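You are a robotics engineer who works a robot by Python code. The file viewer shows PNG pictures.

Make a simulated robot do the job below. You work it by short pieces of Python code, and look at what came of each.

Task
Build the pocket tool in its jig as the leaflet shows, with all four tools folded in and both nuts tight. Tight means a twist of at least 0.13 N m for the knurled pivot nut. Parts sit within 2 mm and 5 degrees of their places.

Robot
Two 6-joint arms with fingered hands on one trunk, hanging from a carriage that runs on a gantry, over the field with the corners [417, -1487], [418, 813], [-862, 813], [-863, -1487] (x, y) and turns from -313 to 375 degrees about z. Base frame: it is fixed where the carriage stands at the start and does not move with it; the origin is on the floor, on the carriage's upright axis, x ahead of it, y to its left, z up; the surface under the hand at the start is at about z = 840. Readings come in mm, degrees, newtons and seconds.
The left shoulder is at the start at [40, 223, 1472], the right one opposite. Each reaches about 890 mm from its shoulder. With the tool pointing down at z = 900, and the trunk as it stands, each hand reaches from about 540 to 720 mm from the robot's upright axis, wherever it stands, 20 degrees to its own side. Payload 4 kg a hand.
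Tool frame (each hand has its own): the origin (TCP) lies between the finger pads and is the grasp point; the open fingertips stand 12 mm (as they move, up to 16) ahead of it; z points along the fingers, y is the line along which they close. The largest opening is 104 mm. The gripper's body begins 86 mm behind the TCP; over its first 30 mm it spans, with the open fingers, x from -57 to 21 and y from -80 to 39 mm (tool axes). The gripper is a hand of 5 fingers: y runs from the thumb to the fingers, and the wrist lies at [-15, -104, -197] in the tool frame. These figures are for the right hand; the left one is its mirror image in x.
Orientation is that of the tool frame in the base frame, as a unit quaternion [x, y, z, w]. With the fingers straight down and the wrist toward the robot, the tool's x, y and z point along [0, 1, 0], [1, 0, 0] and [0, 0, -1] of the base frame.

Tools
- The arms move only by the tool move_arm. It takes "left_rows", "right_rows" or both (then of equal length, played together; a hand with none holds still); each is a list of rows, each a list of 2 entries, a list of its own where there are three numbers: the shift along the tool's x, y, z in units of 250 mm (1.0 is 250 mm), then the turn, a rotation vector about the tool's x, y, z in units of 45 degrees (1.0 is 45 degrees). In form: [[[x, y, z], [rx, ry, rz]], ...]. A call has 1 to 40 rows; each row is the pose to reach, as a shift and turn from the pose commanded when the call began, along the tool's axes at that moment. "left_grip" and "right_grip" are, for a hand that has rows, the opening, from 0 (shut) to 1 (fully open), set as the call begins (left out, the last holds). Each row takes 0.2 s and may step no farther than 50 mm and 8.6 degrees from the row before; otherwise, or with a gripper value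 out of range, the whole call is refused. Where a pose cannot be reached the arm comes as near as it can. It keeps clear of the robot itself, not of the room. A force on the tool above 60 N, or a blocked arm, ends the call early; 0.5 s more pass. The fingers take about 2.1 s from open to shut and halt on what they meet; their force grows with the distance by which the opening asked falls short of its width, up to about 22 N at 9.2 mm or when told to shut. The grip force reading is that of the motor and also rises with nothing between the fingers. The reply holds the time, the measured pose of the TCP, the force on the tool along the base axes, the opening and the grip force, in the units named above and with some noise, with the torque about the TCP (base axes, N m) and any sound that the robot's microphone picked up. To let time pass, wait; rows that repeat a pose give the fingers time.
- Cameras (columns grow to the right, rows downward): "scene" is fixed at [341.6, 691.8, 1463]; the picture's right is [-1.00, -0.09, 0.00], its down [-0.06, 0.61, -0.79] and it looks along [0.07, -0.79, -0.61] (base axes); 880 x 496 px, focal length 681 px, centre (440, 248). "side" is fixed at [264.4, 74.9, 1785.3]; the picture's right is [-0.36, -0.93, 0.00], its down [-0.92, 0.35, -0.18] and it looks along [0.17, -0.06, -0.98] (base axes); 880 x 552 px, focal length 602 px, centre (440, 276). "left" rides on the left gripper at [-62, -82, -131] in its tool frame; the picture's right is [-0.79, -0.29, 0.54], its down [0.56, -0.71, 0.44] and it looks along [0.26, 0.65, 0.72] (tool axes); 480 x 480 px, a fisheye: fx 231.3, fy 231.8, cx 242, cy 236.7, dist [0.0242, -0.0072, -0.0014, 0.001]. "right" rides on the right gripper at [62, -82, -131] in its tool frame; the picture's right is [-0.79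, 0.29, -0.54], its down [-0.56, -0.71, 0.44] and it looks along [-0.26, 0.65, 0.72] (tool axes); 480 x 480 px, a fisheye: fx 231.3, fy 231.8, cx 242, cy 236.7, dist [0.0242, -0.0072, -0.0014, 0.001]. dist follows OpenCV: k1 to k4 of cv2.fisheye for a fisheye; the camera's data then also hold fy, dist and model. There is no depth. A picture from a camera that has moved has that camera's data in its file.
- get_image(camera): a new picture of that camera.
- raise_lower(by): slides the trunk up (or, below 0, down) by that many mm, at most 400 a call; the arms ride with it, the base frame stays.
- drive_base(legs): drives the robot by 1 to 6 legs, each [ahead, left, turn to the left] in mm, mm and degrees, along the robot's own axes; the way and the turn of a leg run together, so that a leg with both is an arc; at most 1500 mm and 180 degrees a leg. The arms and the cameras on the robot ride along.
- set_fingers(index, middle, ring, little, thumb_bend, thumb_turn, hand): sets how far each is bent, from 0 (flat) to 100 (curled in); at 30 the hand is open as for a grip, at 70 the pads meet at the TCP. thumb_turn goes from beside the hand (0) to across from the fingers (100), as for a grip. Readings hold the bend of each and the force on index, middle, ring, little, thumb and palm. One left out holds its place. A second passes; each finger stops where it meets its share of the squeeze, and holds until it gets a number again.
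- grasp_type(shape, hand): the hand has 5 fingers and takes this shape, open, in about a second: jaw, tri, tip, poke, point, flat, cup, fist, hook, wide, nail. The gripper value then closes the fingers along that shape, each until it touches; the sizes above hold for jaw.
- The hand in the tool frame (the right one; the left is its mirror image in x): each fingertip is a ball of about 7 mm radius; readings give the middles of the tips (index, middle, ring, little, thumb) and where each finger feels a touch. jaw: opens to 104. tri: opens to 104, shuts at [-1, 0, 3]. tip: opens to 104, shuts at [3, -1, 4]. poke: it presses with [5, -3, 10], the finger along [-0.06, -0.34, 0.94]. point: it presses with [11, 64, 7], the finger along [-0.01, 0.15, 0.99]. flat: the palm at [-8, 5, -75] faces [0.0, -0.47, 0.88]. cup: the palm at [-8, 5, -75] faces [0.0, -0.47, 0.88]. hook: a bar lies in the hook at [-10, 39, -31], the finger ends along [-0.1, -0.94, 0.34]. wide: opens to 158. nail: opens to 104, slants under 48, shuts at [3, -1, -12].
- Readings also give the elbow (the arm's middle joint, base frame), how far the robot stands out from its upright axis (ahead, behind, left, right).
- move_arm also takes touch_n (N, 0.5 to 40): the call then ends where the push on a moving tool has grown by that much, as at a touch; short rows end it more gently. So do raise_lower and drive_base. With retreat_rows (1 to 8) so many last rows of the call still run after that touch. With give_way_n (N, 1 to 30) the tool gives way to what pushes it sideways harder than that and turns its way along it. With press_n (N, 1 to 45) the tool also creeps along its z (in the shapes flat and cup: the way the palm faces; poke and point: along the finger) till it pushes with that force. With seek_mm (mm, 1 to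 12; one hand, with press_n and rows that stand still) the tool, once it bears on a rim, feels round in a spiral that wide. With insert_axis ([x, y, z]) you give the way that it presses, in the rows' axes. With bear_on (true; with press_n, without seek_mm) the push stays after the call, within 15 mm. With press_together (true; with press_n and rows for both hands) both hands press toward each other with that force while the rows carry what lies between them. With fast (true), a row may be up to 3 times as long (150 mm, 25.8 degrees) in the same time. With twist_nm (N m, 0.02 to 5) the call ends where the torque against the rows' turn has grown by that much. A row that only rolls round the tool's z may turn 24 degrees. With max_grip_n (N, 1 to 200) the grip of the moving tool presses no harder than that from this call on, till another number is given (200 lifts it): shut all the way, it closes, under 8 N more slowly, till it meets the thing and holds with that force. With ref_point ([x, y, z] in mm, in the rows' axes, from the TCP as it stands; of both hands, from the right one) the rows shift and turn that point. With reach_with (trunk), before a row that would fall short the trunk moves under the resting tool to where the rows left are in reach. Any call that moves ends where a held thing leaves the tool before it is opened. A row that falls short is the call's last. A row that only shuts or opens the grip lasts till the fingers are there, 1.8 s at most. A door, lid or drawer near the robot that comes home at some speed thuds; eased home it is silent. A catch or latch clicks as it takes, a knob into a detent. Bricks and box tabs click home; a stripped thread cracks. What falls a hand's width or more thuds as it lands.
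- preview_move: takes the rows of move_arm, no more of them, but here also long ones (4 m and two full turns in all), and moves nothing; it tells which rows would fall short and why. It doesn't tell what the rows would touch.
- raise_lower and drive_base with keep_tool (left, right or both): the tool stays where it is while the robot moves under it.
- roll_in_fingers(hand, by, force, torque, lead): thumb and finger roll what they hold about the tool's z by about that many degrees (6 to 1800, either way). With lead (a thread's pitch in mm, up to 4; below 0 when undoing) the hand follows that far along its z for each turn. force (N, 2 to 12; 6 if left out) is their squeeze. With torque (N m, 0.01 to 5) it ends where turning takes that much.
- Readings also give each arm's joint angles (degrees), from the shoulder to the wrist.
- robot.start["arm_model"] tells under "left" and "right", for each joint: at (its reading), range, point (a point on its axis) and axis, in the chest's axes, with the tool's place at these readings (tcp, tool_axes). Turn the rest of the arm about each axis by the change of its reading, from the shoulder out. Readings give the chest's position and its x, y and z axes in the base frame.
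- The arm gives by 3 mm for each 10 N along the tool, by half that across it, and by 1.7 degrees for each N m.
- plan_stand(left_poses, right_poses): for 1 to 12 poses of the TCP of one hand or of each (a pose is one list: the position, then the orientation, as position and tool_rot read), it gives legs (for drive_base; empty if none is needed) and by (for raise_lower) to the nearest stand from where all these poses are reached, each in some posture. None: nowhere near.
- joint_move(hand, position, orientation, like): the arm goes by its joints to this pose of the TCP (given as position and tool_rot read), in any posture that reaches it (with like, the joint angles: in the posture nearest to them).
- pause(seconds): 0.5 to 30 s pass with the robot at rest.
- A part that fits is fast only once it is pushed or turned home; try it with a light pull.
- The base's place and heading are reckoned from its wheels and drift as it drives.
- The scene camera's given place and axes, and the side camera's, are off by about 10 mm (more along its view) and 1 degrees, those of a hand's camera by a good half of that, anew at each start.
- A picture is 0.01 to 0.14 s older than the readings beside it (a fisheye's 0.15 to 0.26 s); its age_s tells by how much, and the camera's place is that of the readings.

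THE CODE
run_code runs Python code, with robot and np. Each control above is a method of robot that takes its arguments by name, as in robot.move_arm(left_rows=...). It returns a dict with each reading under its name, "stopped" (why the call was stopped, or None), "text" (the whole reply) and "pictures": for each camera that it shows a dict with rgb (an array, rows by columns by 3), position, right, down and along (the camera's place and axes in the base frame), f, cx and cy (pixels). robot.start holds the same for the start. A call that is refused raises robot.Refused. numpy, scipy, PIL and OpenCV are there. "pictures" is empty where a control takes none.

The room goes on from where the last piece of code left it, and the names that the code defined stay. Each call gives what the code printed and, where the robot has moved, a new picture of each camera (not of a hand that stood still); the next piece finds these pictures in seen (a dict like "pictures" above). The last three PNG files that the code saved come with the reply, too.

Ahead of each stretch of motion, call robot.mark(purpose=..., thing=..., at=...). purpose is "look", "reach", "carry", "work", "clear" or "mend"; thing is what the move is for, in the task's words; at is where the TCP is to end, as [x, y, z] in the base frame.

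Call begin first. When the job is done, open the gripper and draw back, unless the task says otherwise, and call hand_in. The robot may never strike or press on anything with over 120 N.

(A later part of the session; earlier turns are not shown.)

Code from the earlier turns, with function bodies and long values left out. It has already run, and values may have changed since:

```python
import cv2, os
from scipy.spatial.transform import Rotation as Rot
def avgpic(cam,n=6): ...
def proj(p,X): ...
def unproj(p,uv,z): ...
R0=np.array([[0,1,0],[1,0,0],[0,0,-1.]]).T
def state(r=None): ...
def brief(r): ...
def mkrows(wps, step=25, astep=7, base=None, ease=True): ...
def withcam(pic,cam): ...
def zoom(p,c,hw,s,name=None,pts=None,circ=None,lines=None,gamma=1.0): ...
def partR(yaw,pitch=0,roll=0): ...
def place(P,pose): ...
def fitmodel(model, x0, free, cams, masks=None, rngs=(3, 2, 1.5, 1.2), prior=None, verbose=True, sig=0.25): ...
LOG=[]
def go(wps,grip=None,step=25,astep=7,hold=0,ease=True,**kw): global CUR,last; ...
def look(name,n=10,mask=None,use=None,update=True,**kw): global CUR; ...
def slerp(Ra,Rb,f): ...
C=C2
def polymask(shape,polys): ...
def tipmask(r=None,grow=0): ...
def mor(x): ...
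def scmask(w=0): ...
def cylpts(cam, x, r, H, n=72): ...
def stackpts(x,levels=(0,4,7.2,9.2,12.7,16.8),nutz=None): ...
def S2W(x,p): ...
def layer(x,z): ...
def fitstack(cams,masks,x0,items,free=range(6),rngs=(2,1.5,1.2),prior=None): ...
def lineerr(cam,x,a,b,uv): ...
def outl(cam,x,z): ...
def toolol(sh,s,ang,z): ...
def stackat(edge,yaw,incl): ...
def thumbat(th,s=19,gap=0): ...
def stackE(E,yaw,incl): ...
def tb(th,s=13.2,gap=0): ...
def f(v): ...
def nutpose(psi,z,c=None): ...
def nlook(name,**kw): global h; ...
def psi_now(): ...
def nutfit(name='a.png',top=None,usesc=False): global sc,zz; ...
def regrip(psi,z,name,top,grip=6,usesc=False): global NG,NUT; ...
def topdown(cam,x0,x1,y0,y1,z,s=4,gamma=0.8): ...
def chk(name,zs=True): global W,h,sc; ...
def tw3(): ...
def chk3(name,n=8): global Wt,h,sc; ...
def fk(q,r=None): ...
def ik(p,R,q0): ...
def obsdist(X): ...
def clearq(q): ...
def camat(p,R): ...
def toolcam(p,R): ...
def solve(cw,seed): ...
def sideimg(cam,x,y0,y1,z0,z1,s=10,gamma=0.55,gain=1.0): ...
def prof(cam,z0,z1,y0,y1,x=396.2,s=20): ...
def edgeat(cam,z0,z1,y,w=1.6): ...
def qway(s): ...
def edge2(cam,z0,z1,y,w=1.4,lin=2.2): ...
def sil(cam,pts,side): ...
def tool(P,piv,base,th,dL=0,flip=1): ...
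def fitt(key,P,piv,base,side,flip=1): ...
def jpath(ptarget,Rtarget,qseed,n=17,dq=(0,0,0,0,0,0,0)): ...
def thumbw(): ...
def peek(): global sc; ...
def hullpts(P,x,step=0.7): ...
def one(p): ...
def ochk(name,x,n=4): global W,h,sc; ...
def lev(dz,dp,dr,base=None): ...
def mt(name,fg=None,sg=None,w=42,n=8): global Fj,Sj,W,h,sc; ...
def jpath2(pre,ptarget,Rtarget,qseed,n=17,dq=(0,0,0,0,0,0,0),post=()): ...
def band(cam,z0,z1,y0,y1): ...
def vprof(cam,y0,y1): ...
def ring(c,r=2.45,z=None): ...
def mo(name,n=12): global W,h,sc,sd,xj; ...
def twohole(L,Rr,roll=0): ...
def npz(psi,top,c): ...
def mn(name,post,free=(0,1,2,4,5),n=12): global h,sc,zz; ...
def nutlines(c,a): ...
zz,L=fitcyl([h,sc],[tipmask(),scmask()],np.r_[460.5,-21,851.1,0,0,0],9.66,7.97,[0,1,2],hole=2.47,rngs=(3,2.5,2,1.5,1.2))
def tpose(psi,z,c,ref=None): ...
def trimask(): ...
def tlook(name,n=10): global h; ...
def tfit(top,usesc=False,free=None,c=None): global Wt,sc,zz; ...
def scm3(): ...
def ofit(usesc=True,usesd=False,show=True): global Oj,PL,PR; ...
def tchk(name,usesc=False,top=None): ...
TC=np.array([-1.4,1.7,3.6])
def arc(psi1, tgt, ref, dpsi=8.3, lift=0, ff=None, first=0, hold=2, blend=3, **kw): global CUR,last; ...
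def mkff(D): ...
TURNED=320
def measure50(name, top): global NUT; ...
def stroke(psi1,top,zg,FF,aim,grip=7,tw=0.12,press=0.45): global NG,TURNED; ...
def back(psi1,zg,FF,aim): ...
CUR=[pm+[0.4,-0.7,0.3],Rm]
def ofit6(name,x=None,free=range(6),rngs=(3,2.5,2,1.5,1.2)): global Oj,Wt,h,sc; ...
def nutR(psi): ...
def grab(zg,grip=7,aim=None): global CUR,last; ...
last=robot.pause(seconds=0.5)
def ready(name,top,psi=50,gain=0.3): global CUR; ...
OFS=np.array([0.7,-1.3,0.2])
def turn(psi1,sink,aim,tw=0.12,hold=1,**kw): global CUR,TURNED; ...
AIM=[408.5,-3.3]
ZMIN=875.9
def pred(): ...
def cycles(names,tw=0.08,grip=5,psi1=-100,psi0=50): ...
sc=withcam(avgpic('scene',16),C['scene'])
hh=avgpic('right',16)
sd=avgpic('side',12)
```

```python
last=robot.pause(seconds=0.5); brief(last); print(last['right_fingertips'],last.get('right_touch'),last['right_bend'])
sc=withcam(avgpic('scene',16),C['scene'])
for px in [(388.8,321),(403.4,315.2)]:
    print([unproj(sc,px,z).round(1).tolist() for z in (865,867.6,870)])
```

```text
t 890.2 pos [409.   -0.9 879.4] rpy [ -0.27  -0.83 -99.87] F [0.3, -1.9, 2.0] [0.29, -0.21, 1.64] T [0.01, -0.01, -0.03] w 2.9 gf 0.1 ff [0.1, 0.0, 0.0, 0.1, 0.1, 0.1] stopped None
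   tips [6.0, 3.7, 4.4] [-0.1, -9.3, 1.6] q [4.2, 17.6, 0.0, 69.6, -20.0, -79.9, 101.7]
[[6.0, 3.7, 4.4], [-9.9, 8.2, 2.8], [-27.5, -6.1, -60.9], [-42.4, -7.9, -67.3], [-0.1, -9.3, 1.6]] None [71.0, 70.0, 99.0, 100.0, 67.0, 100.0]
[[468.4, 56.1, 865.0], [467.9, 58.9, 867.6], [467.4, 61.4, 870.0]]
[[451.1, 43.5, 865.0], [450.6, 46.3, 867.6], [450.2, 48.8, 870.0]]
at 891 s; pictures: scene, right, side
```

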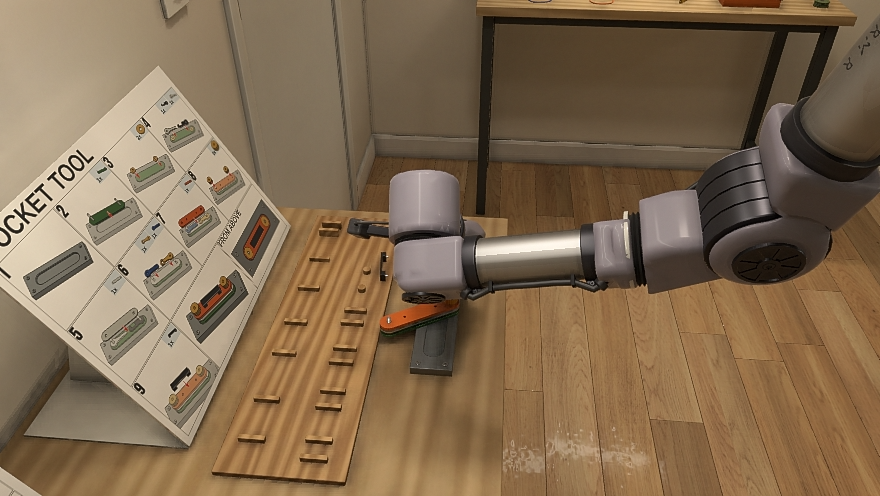

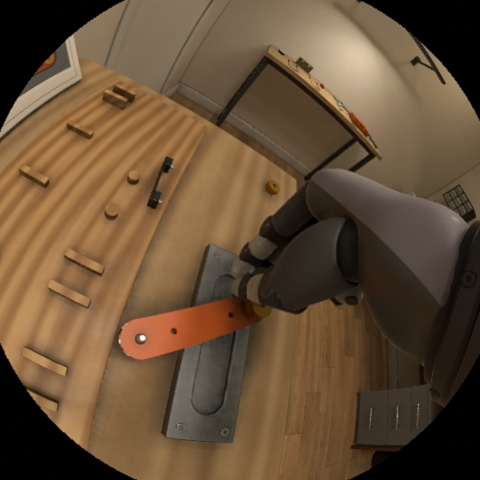

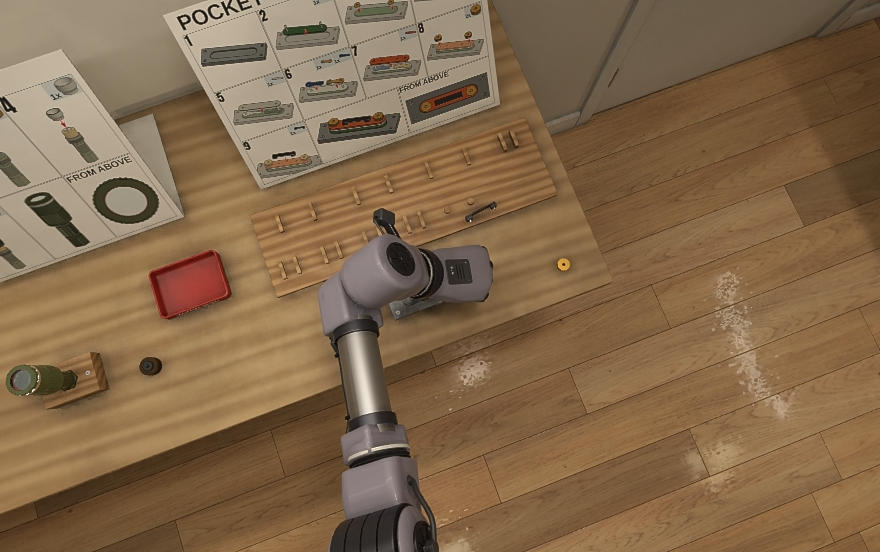

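```python
pm,Rm=state(); CUR=[pm+OFS,Rm]
big=cv2.dilate(trimask().astype(np.uint8),np.ones((7,7),np.uint8))>0
stm=polymask((480,480),[[(112,325),(250,285),(280,300),(275,335),(130,370)]])
h=look('x1',14,tipmask()|big|stm,update=False)
print('seen',LOG[-1][1],'meas+ofs',CUR[0])
sc=withcam(avgpic('scene',16),C['scene'])
sm=polymask((496,880),[[(385,250),(385,290),(400,303),(420,305.5),(445,302),(470,300),(470,250)]] if False else [np.array([(385,250),(385,290),(400,303),(420,306),(445,302),(470,301),(470,250)],np.int32)])
hm=polymask((480,480),[np.array([(228,250),(228,298),(243,307),(250,325),(300,325),(300,250)],np.int32)])
a=unproj(sc,(388.8,321),867.6); b=unproj(sc,(403.4,315.2),867.6); u=(a-b)/np.linalg.norm(a-b)
x=np.r_[a-44*u,np.degrees(np.arctan2(u[1],u[0])),0,0,88.14,11.96]; print(x)
x1=fitmodel(mor,x,[0,1,3],[sc],[sm],rngs=(3,2,1.5,1.2))
x2=fitmodel(mor,x1,[0,1,3],[h],[hm],rngs=(4,3,2,1.5,1.2))
Ox=fitmodel(mor,x1,range(6),[h,sc],[hm,sm],rngs=(4,3,2,1.5,1.2)); print(place(np.array([[-44,0],[44,0]]),Ox))
Wt=tw3(); print(Wt,(Wt-Ox[:3])@partR(*Ox[3:6]))
zoom(h,(205,310),(95,60),6,'a.png',gamma=0.6,lines=[place(mor(Ox)[0],Ox)],circ=[(Wt[0],7),(Wt[1],7),(Wt[2],8)])
zoom(sc,(420,318),(50,35),10,'b.png',gamma=0.7,lines=[place(mor(Ox)[0],Ox)])
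```

```text
loc d [-0.96 -1.01 -0.56  0.01 -0.1  -0.04] sd [0.29 0.39 0.18] n 361 med 0.22 tool [409.47  -1.23 879.56] [ -0.29  -0.58 -99.9 ]
   seen - expected [-0.23  0.97 -0.04] [ 0.25 -0.03 -0.04]
seen [409.47  -1.23 879.56] meas+ofs [409.7  -2.2 879.6]
[432.31  32.92 867.6   36.11   0.     0.    88.14  11.96]
fit [430.49  36.11 867.6   31.87   0.     0.    88.14  11.96] sd [0.1  0.1  0.16] [(176, 0.12)]
fit [430.72  36.41 867.6   31.94   0.     0.    88.14  11.96] sd [0.06 0.05 0.07] [(178, 0.26)]
fit [430.62  36.37 867.87  31.97   0.04  -0.67  88.14  11.96] sd [0.06 0.05 0.09 0.07 0.15 0.44] [(180, 0.24), (175, 0.11)]
[[393.29  13.08 867.84]
 [467.95  59.66 867.9 ]]
[[414.77  -7.92 875.24]
 [398.35  -9.6  876.98]
 [411.01   5.97 877.88]] [[-36.88 -29.27   7.06]
 [-51.71 -22.02   8.89]
 [-32.72 -15.52   9.86]]
at 891 s; pictures: a.png, b.png
```

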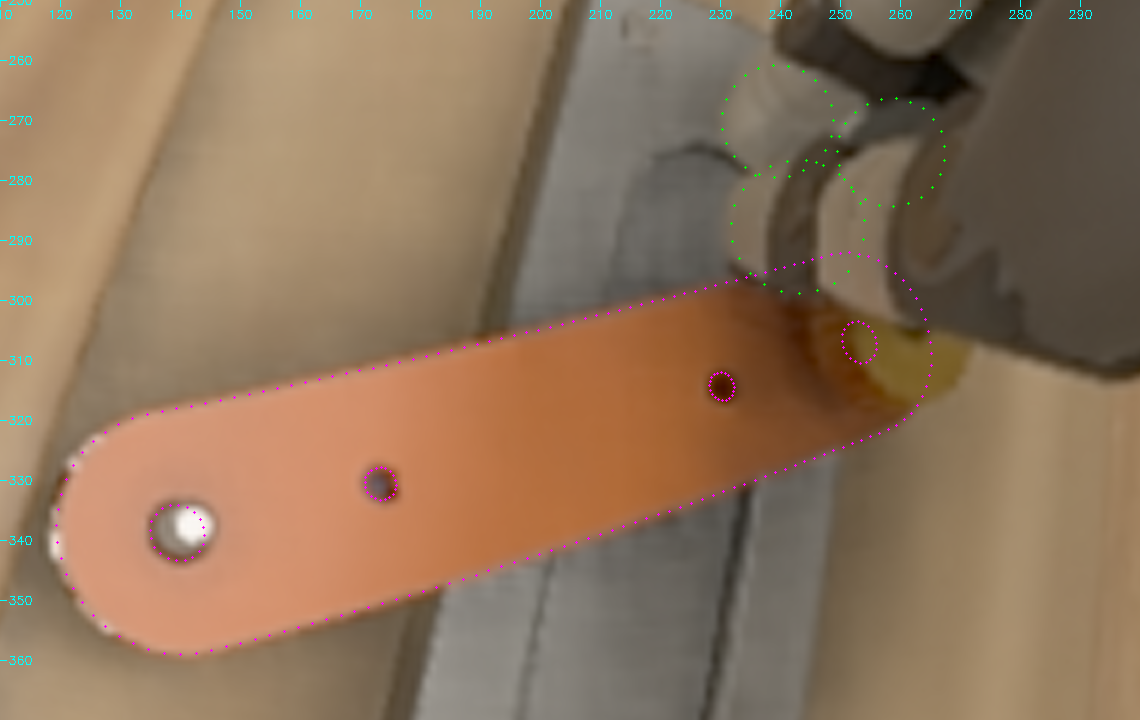

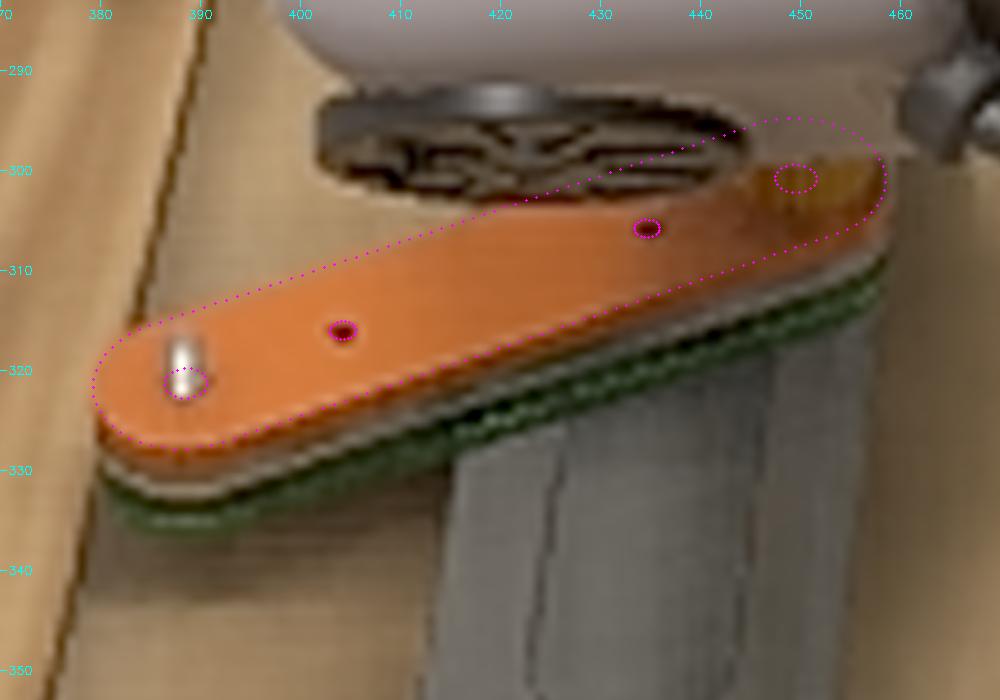

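```python
CUR=[0.5*(CUR[0]+LOG[-1][1]),CUR[1]]
N1=place(np.array([[-44,0]]),Ox)[0]
robot.mark(purpose="mend",thing="pocket tool stack, take it by its nut",at=[394.5,14.5,895])
go([(CUR[0]+[1.0,-1.5,5],CUR[1]),(CUR[0]+[1.0,-1.5,13],CUR[1])],step=4,hold=0,ease=False)
t=tpose(-100,890.5,N1)
go([t],grip=32/104,step=7,hold=2)
h=look('x2',12,tipmask()|big|stm,update=False)
sc=withcam(avgpic('scene',12),C['scene'])
zoom(h,(215,290),(95,60),6,'a.png',gamma=0.6,lines=[place(mor(Ox)[0],Ox)])
zoom(sc,(420,318),(50,35),10,'b.png',gamma=0.7,lines=[place(mor(Ox)[0],Ox)])
```

```text
t 891.7 pos [409.6  -0.5 878.1] rpy [ -0.27  -0.83 -99.87] F [0.1, -0.4, 0.4]  T [0.0, -0.01, -0.01] w 0.1 gf 4.8 ff [0.1, 0.0, 0.1, 0.1, 0.0, 0.1] stopped stopped in row 1 (right hand): the held thing left the tool; the commanded pose is now the measured one
   tips [5.4, 3.0, 4.0] [0.4, -4.5, 2.5] q [4.1, 17.6, 0.0, 69.6, -20.1, -79.9, 101.7]
   >> right joints allow a turn about the tool's z of: [70.0, -180.0]
   >> stopped in row 1 (right hand): the held thing left the tool; the commanded pose is now the measured one
t 893.2 pos [392.   17.1 879.8] rpy [ -0.16  -0.82 -99.87] F [0.5, 0.1, 0.5] [0.2, 0.16, -0.25] T [-0.02, -0.01, -0.02] w 32.8 gf 0.1 ff [0.0, 0.0, 0.0, 0.0, 0.1, 0.0] stopped None
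   tips [7.7, 22.9, 4.6] [0.4, -23.9, 3.3] q [0.5, 16.3, 0.0, 74.8, -21.1, -82.0, 102.5]
   >> right joints allow a turn about the tool's z of: [90.0, -220.0]
loc d [ 0.09 -0.32 -0.27 -0.11 -0.06 -0.13] sd [0.33 0.33 0.17] n 338 med 0.20 tool [393.2   17.13 880.57] [ -0.14  -0.71 -99.98]
   seen - expected [ -1.78   2.56 -13.5 ] [0.31 0.09 0.01]
at 893 s; pictures: scene, right, side, a.png, b.png
```

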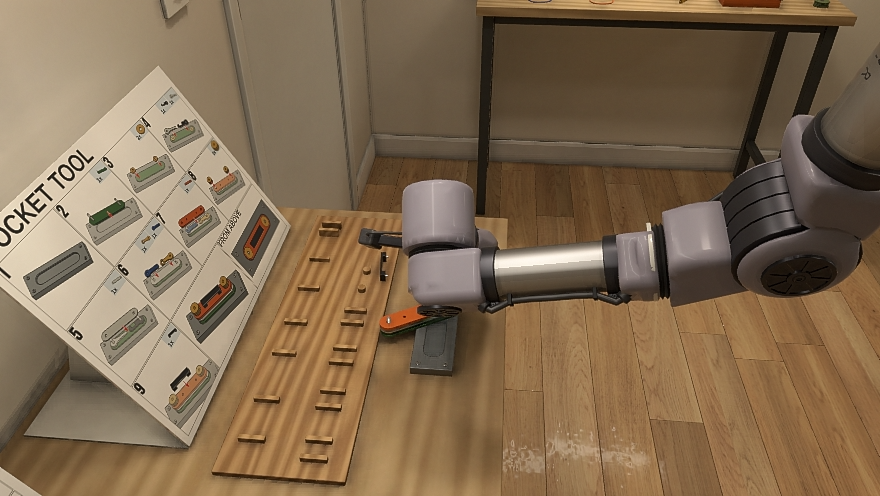

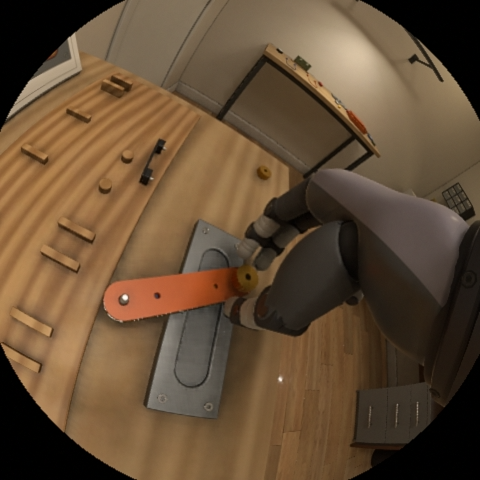

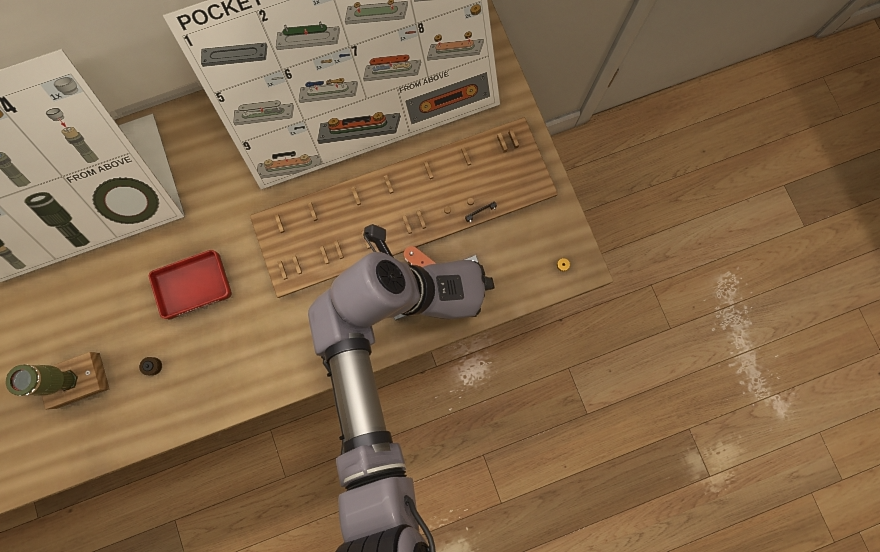

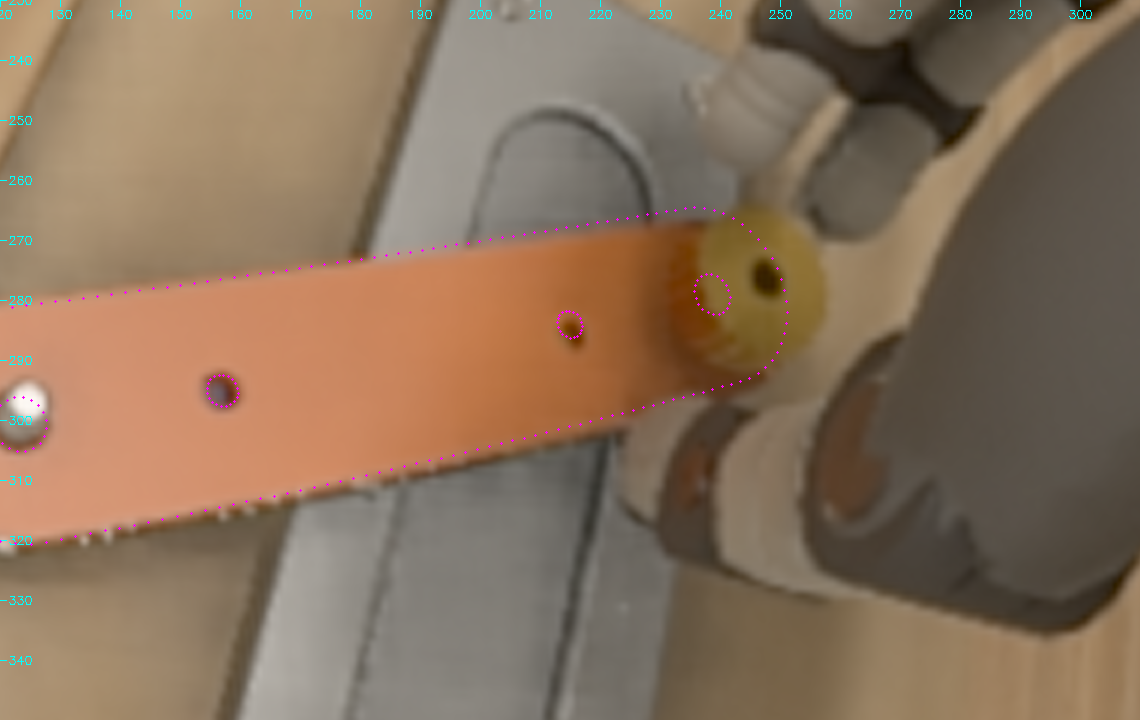

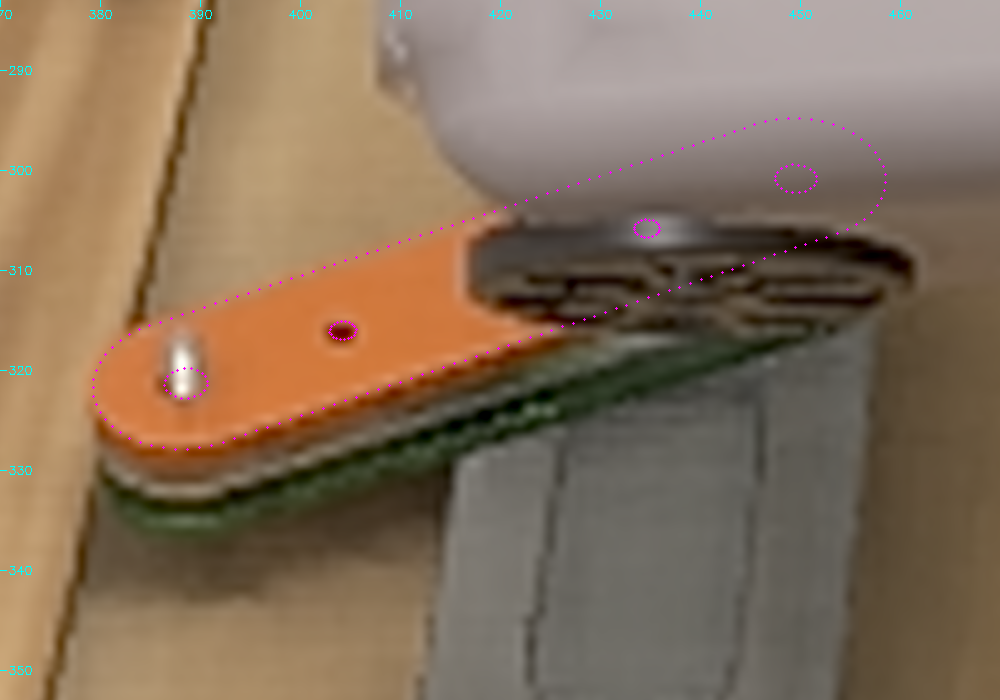

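```python
class Stop(Exception): pass
def go(wps,grip=None,step=25,astep=7,hold=0,ease=True,strict=True,**kw):
    global last,CUR
    rows=mkrows(wps,step,astep,base=CUR,ease=ease); rows+= [rows[-1]]*hold
    if grip is not None: kw['right_grip']=grip
    last=robot.move_arm(right_rows=rows,**kw); brief(last)
    if last['stopped']:
        pm,Rm=state(); CUR=[pm+OFS,Rm]
        if strict: raise Stop(last['stopped'])
    else: CUR=[np.array(wps[-1][0],float),wps[-1][1]]
    return last
pm,Rm=state(); CUR=[0.5*(pm+OFS+LOG[-1][1]),slerp(Rm,LOG[-1][2],0.5)]
hm=tipmask()|trimask()|polymask((480,480),[np.array([(228,250),(228,330),(300,330),(300,250)],np.int32)])
sm=polymask((496,880),[np.array([(405,250),(405,295),(416,304),(416,313),(430,318),(470,320),(470,250)],np.int32)])
Ox=fitmodel(mor,Ox,[0,1,3],[h],[hm],rngs=(4,3,2,1.5,1.2))
O6=fitmodel(mor,Ox,range(6),[h,sc],[hm,sm],rngs=(3,2,1.5,1.2))
N1=place(np.array([[-44,0]]),Ox)[0]; print(N1)
keep=CUR; CUR=[LOG[-1][1],LOG[-1][2]]
tfit(878.6,c=N1); print('centre',CUR[0]+CUR[1]@TC)
v=h['position']-zz[:3]; v=v/v[2]; d=N1[:2]-zz[:2]; print('top',878.6+float(d@v[:2]/(v[:2]@v[:2])))
CUR=keep
zoom(h,(195,290),(95,50),6,'b.png',gamma=0.6,lines=[place(mor(Ox)[0],Ox)])
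```

```text
fit [430.51  36.96 867.87  30.66   0.04  -0.67  88.14  11.96] sd [0.07 0.05 0.08] [(175, 0.31)]
fit [430.55  37.11 868.17  30.63  -0.29  -1.88  88.14  11.96] sd [0.06 0.06 0.14 0.09 0.25 0.47] [(176, 0.26), (120, 0.17)]
[392.66  14.53 867.84]
cyl [392.11  13.98 878.6    0.     0.     0.     9.66   7.97   2.47] sd [0.06 0.06] [(115, 0.16)]
   tips-nut [[4.5, -21.8, -2.4], [-13.2, -19.2, -1.8], [5.4, 25.6, -1.6]] nut in tool [-0.52  3.27  2.01]
centre [391.51  15.66 876.99]
top 879.5102877122844
at 893 s; pictures: a.png, b.png
```

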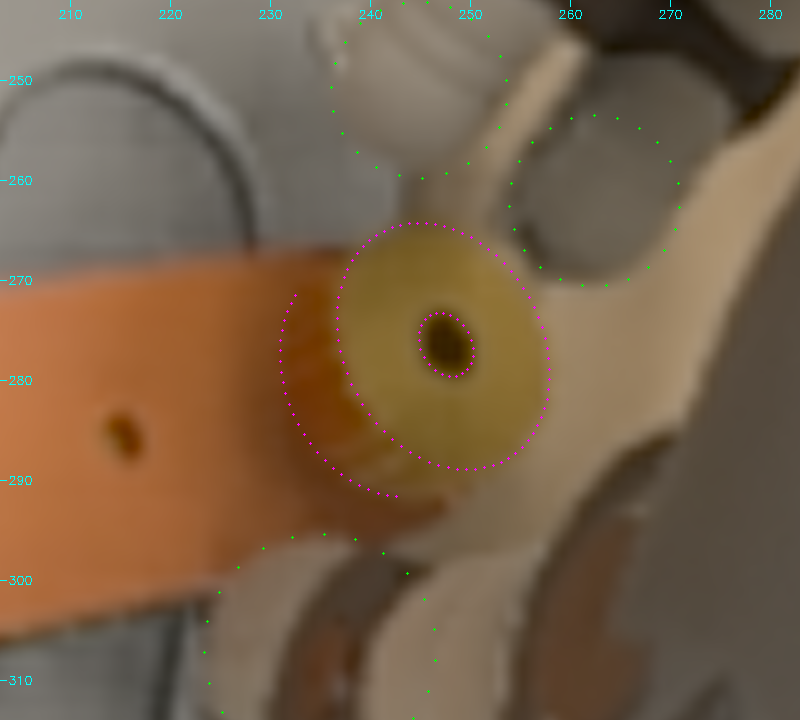

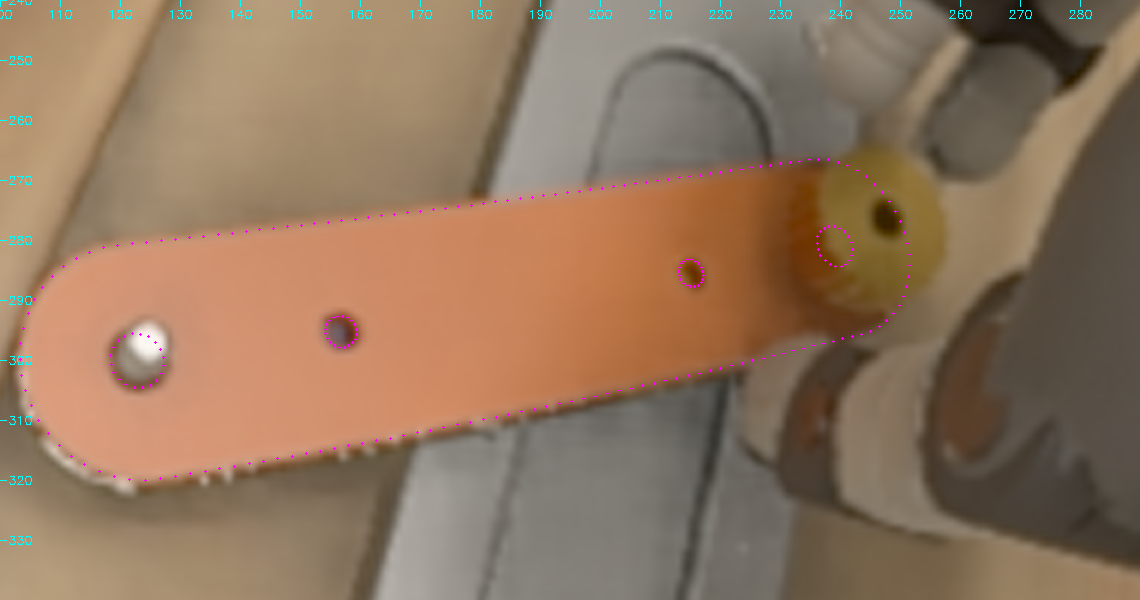

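```python
robot.mark(purpose="mend",thing="pocket tool stack, turn it back over the pocket",at=[385,5,881])
grab(878.1,grip=5,aim=[392.4,14.2])
assert not last['stopped'] and min(last['right_finger forces'][k] for k in (0,1,4))>0.5
t=tpose(-85,877.9,[385.0,4.0])
go([t],step=2.5,astep=3,hold=2)
def sfit(name,x,upd=0.5):
    global h,sc,Ox,CUR,N1
    big=cv2.dilate(trimask().astype(np.uint8),np.ones((7,7),np.uint8))>0
    Xs=place(mor(x)[0],x); hc=toolcam(*CUR); hull=cv2.convexHull(proj(hc,Xs).astype(np.float32)).astype(np.int32)
    stm=cv2.dilate(polymask((480,480),[hull]).astype(np.uint8),np.ones((25,25),np.uint8))>0
    h=look(name,12,tipmask()|big|stm,update=False); pm,Rm=state()
    CUR=[CUR[0]+upd*(0.5*(pm+OFS+LOG[-1][1])-CUR[0]),slerp(CUR[1],LOG[-1][2],upd)]
    nm=np.zeros((480,480),np.uint8); cv2.circle(nm,(243,280),19,1,-1)
    Ox=fitmodel(mor,x,[0,1,3],[h],[tipmask()|big|(nm>0)],rngs=(8,6,4,3,2,1.5,1.2)); N1=place(np.array([[-44,0]]),Ox)[0]
    print('   nut post',N1,'hand centre',LOG[-1][1]+LOG[-1][2]@TC)
    sc=withcam(avgpic('scene',12),C['scene'])
    zoom(h,(200,300),(110,80),5,'a.png',gamma=0.6,lines=[place(mor(Ox)[0],Ox)])
    zoom(sc,(425,322),(50,45),9,'b.png',gamma=0.7,lines=[place(mor(Ox)[0],Ox)])
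def spose(n,yaw,z=867.87): 
    return np.r_[n[0]+44*np.cos(np.radians(yaw)),n[1]+44*np.sin(np.radians(yaw)),z,yaw,0,0,88.14,11.96]
sfit('x3',spose([385,4],42))
```

```text
t 894.5 pos [393.9  14.9 882. ] rpy [  0.43  -1.   -99.87] F [-0.4, -0.8, -0.4] [-0.03, -0.31, 0.11] T [0.0, -0.03, 0.02] w 13.4 gf 3.7 ff [0.8, 0.1, 0.0, 0.1, 0.6, 0.1] stopped None
   tips [6.8, 12.4, 3.3] [-0.3, -17.7, 2.9] q [0.3, 16.3, 0.0, 75.2, -21.5, -81.8, 102.8]
   >> right joints allow a turn about the tool's z of: [90.0, -220.0]
   tips [-10.5, 15.2, 3.7] touch [[1.6, 7.4, 3.9], None, None, None, [-0.8, -9.8, 3.3]]
Traceback (most recent call last):
  File "code361", line 4, in <module>
    assert not last['stopped'] and min(last['right_finger forces'][k] for k in (0,1,4))>0.5
           ^^^^^^^^^^^^^^^^^^^^^^^^^^^^^^^^^^^^^^^^^^^^^^^^^^^^^^^^^^^^^^^^^^^^^^^^^^^^^^^^
AssertionError
at 894 s; pictures: scene, right, side
```

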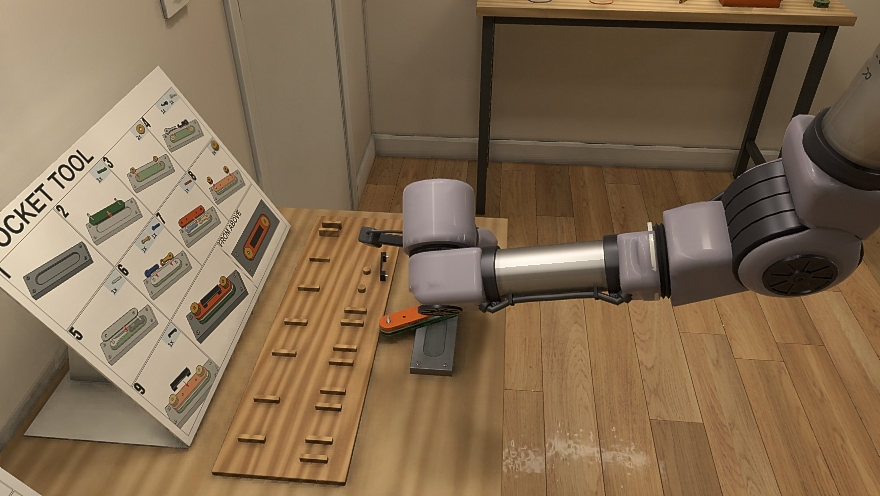

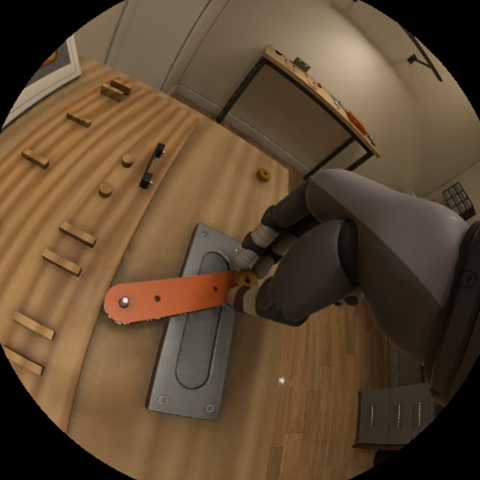

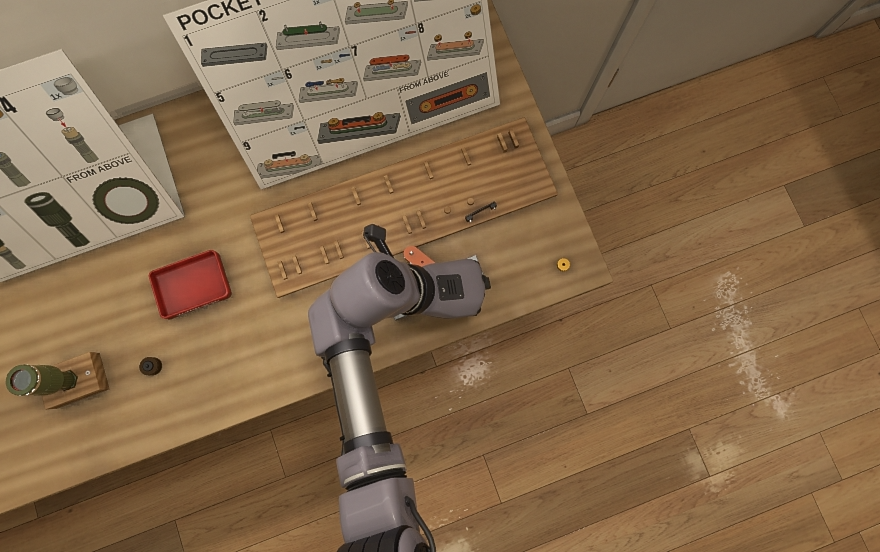

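```python
last=robot.pause(seconds=0.5); brief(last); print(last['right_fingertips'],last.get('right_touch'))
def sfit(name,x,upd=0.5,rngs=(8,6,4,3,2,1.5,1.2)):
    global h,sc,Ox,CUR,N1
    big=cv2.dilate(trimask().astype(np.uint8),np.ones((7,7),np.uint8))>0
    Xs=place(mor(x)[0],x); hc=toolcam(*CUR); hull=cv2.convexHull(proj(hc,Xs).astype(np.float32)).astype(np.int32).reshape(-1,2)
    stm=cv2.dilate(polymask((480,480),[hull]).astype(np.uint8),np.ones((25,25),np.uint8))>0
    h=look(name,12,tipmask()|big|stm,update=False); pm,Rm=state()
    CUR=[CUR[0]+upd*(0.5*(pm+OFS+LOG[-1][1])-CUR[0]),slerp(CUR[1],LOG[-1][2],upd)]
    nm=np.zeros((480,480),np.uint8); cv2.circle(nm,(243,280),19,1,-1)
    Ox=fitmodel(mor,x,[0,1,3],[h],[tipmask()|big|(nm>0)],rngs=rngs); N1=place(np.array([[-44,0]]),Ox)[0]
    print('   nut post',N1,'hand centre',LOG[-1][1]+LOG[-1][2]@TC)
    sc=withcam(avgpic('scene',12),C['scene'])
    zoom(h,(195,300),(110,80),5,'a.png',gamma=0.6,lines=[place(mor(Ox)[0],Ox)])
    zoom(sc,(425,322),(50,45),9,'b.png',gamma=0.7,lines=[place(mor(Ox)[0],Ox)])
def spose(n,yaw,z=867.87): 
    return np.r_[n[0]+44*np.cos(np.radians(yaw)),n[1]+44*np.sin(np.radians(yaw)),z,yaw,0,0,88.14,11.96]
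sfit('x3',Ox,upd=0.3,rngs=(4,3,2,1.5,1.2))
zoom(h,(243,278),(40,36),10,'c.png',gamma=0.6)
```

```text
t 895.0 pos [393.4  15.6 881.5] rpy [  0.43  -1.   -99.76] F [-0.1, 0.3, 0.3] [0.21, 0.51, 0.0] T [0.0, -0.04, 0.01] w 13.0 gf 3.7 ff [1.1, 2.0, 0.0, 0.1, 3.2, 0.1] stopped None
   tips [6.4, 13.1, 4.6] [0.2, -14.4, 2.8] q [0.3, 16.3, 0.0, 75.1, -21.5, -81.8, 102.8]
[[6.4, 13.1, 4.6], [-10.6, 13.9, 4.0], [-26.0, -7.4, -58.7], [-42.4, -10.1, -64.9], [0.2, -14.4, 2.8]] [[1.9, 8.9, 3.5], [-5.4, 10.0, 3.9], None, None, [0.3, -8.2, 3.3]]
loc d [-0.12 -1.43 -0.   -0.11 -0.05 -0.22] sd [0.33 0.34 0.17] n 326 med 0.17 tool [394.24  16.35 882.33] [  0.61  -1.04 -99.96]
   seen - expected [0.16 0.66 0.66] [-0.14 -0.6  -0.02]
fit [430.67  37.04 867.87  29.74   0.04  -0.67  88.14  11.96] sd [0.06 0.05 0.08] [(176, 0.32)]
   nut post [392.47  15.21 867.84] hand centre [392.6   14.85 878.74]
at 895 s; pictures: scene, side, a.png, b.png, c.png
```

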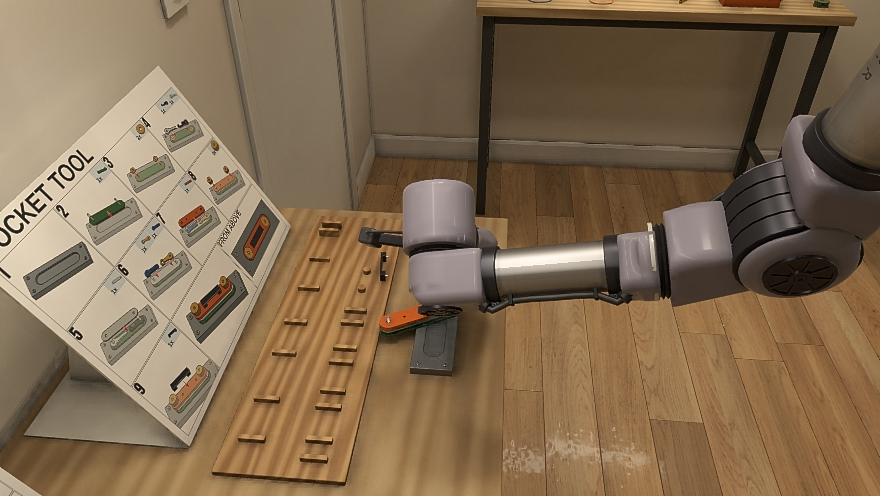

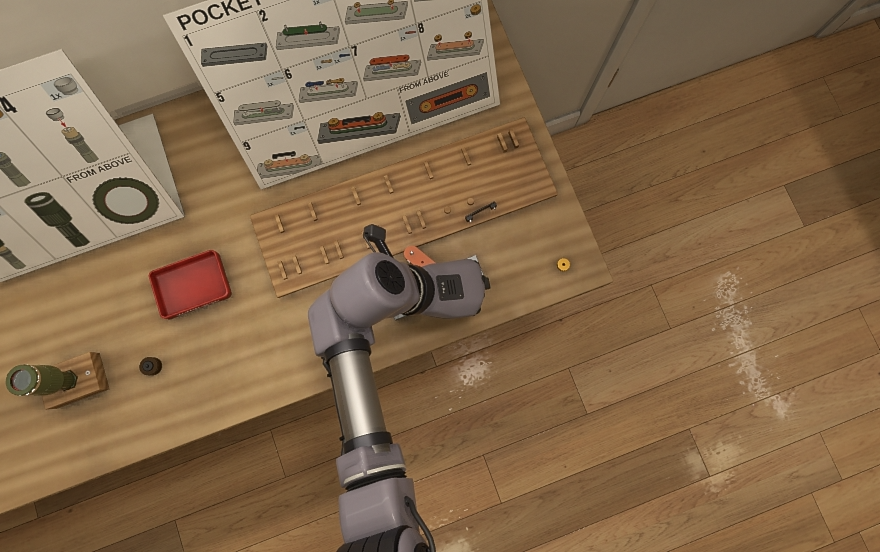

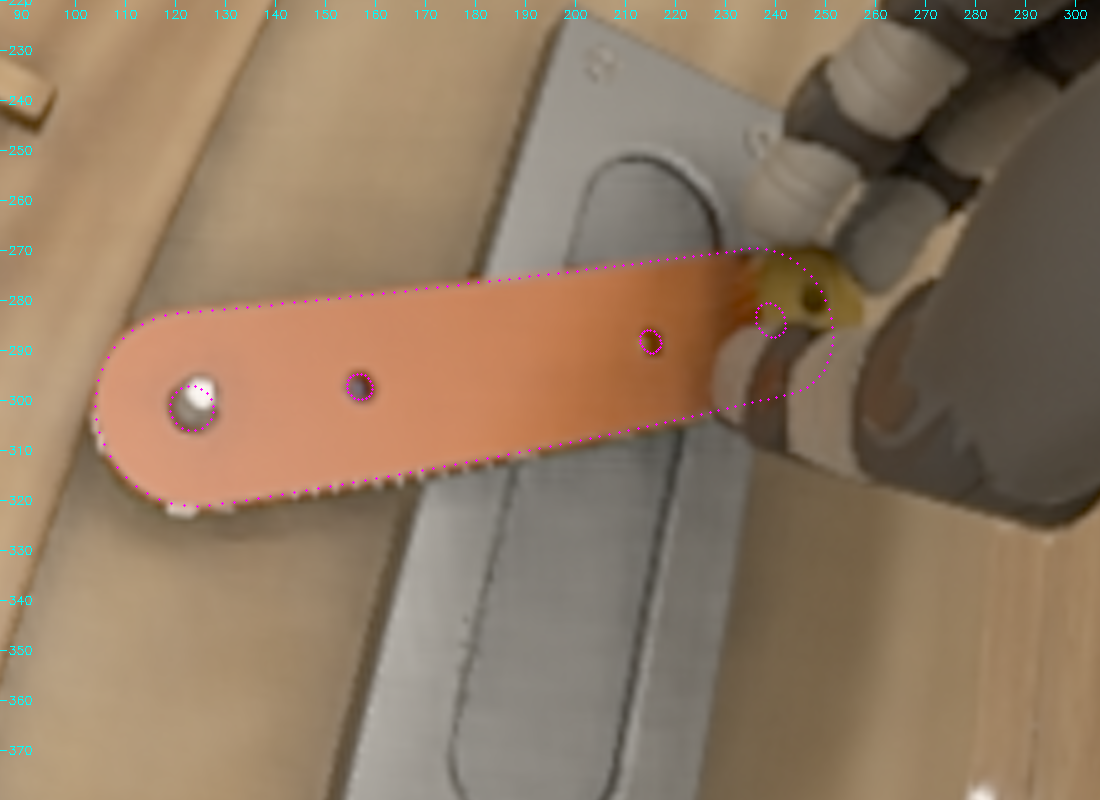

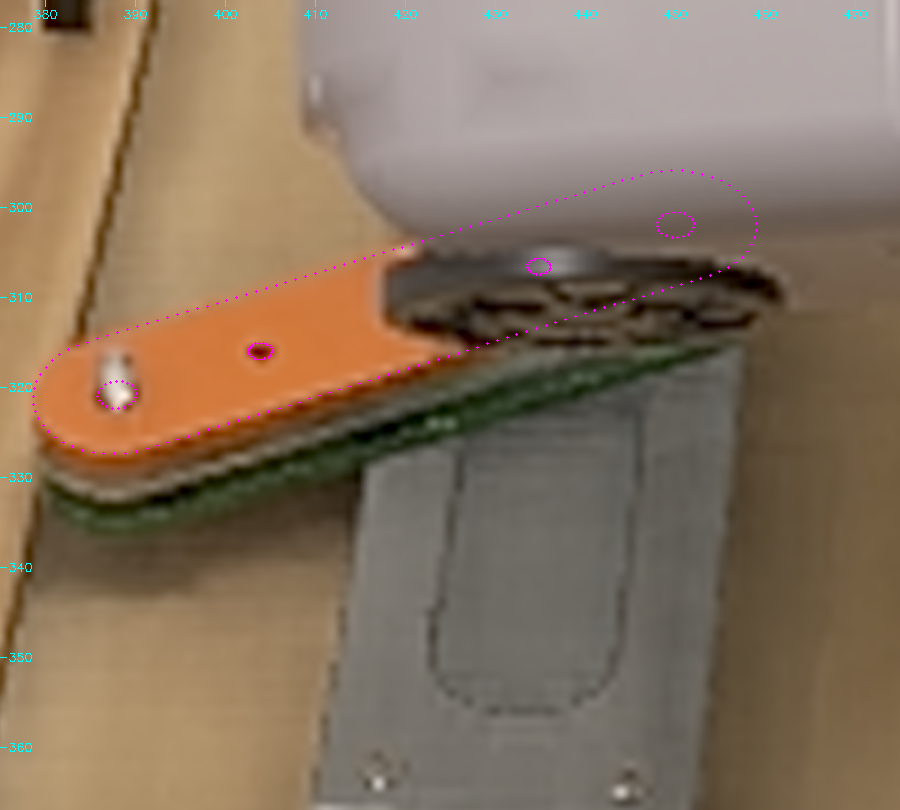

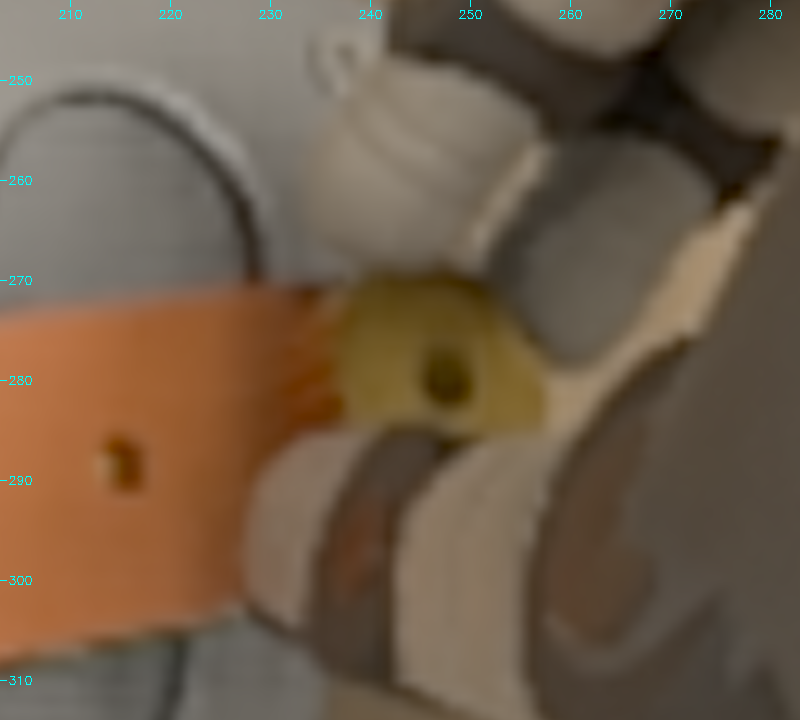

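```python
c=CUR[0]+CUR[1]@TC
t=tpose(-85,c[2]-0.3,[384.5,4.5])
go([t],step=2.5,astep=3,hold=2)
sfit('x4',spose([384.5,5],41))
```

```text
t 896.7 pos [386.5   7.4 880.7] rpy [ -0.05  -1.03 -84.96] F [-0.4, 0.0, -0.3] [0.05, -0.14, -0.03] T [-0.02, -0.02, 0.02] w 13.0 gf 4.5 ff [1.4, 3.2, 0.0, 0.1, 4.2, 0.0] stopped None
   tips [6.4, 13.1, 4.6] [-0.1, -14.4, 3.1] q [-5.8, 19.2, 0.0, 80.3, -19.8, -72.9, 92.5]
   >> right joints allow a turn about the tool's z of: [100.0, -200.0]
loc d [-0.42 -0.57  0.44  0.01 -0.1  -0.17] sd [0.31 0.28 0.16] n 367 med 0.15 tool [386.12   7.29 882.29] [ -0.03  -1.   -85.17]
   seen - expected [0.37 0.91 0.83] [-0.01  0.03 -0.17]
fit [419.48  33.04 867.87  38.75   0.     0.    88.14  11.96] sd [0.06 0.05 0.08] [(178, 0.3)]
   nut post [385.17   5.5  867.87] hand centre [384.87   5.41 878.73]
at 897 s; pictures: scene, right, side, a.png, b.png
```

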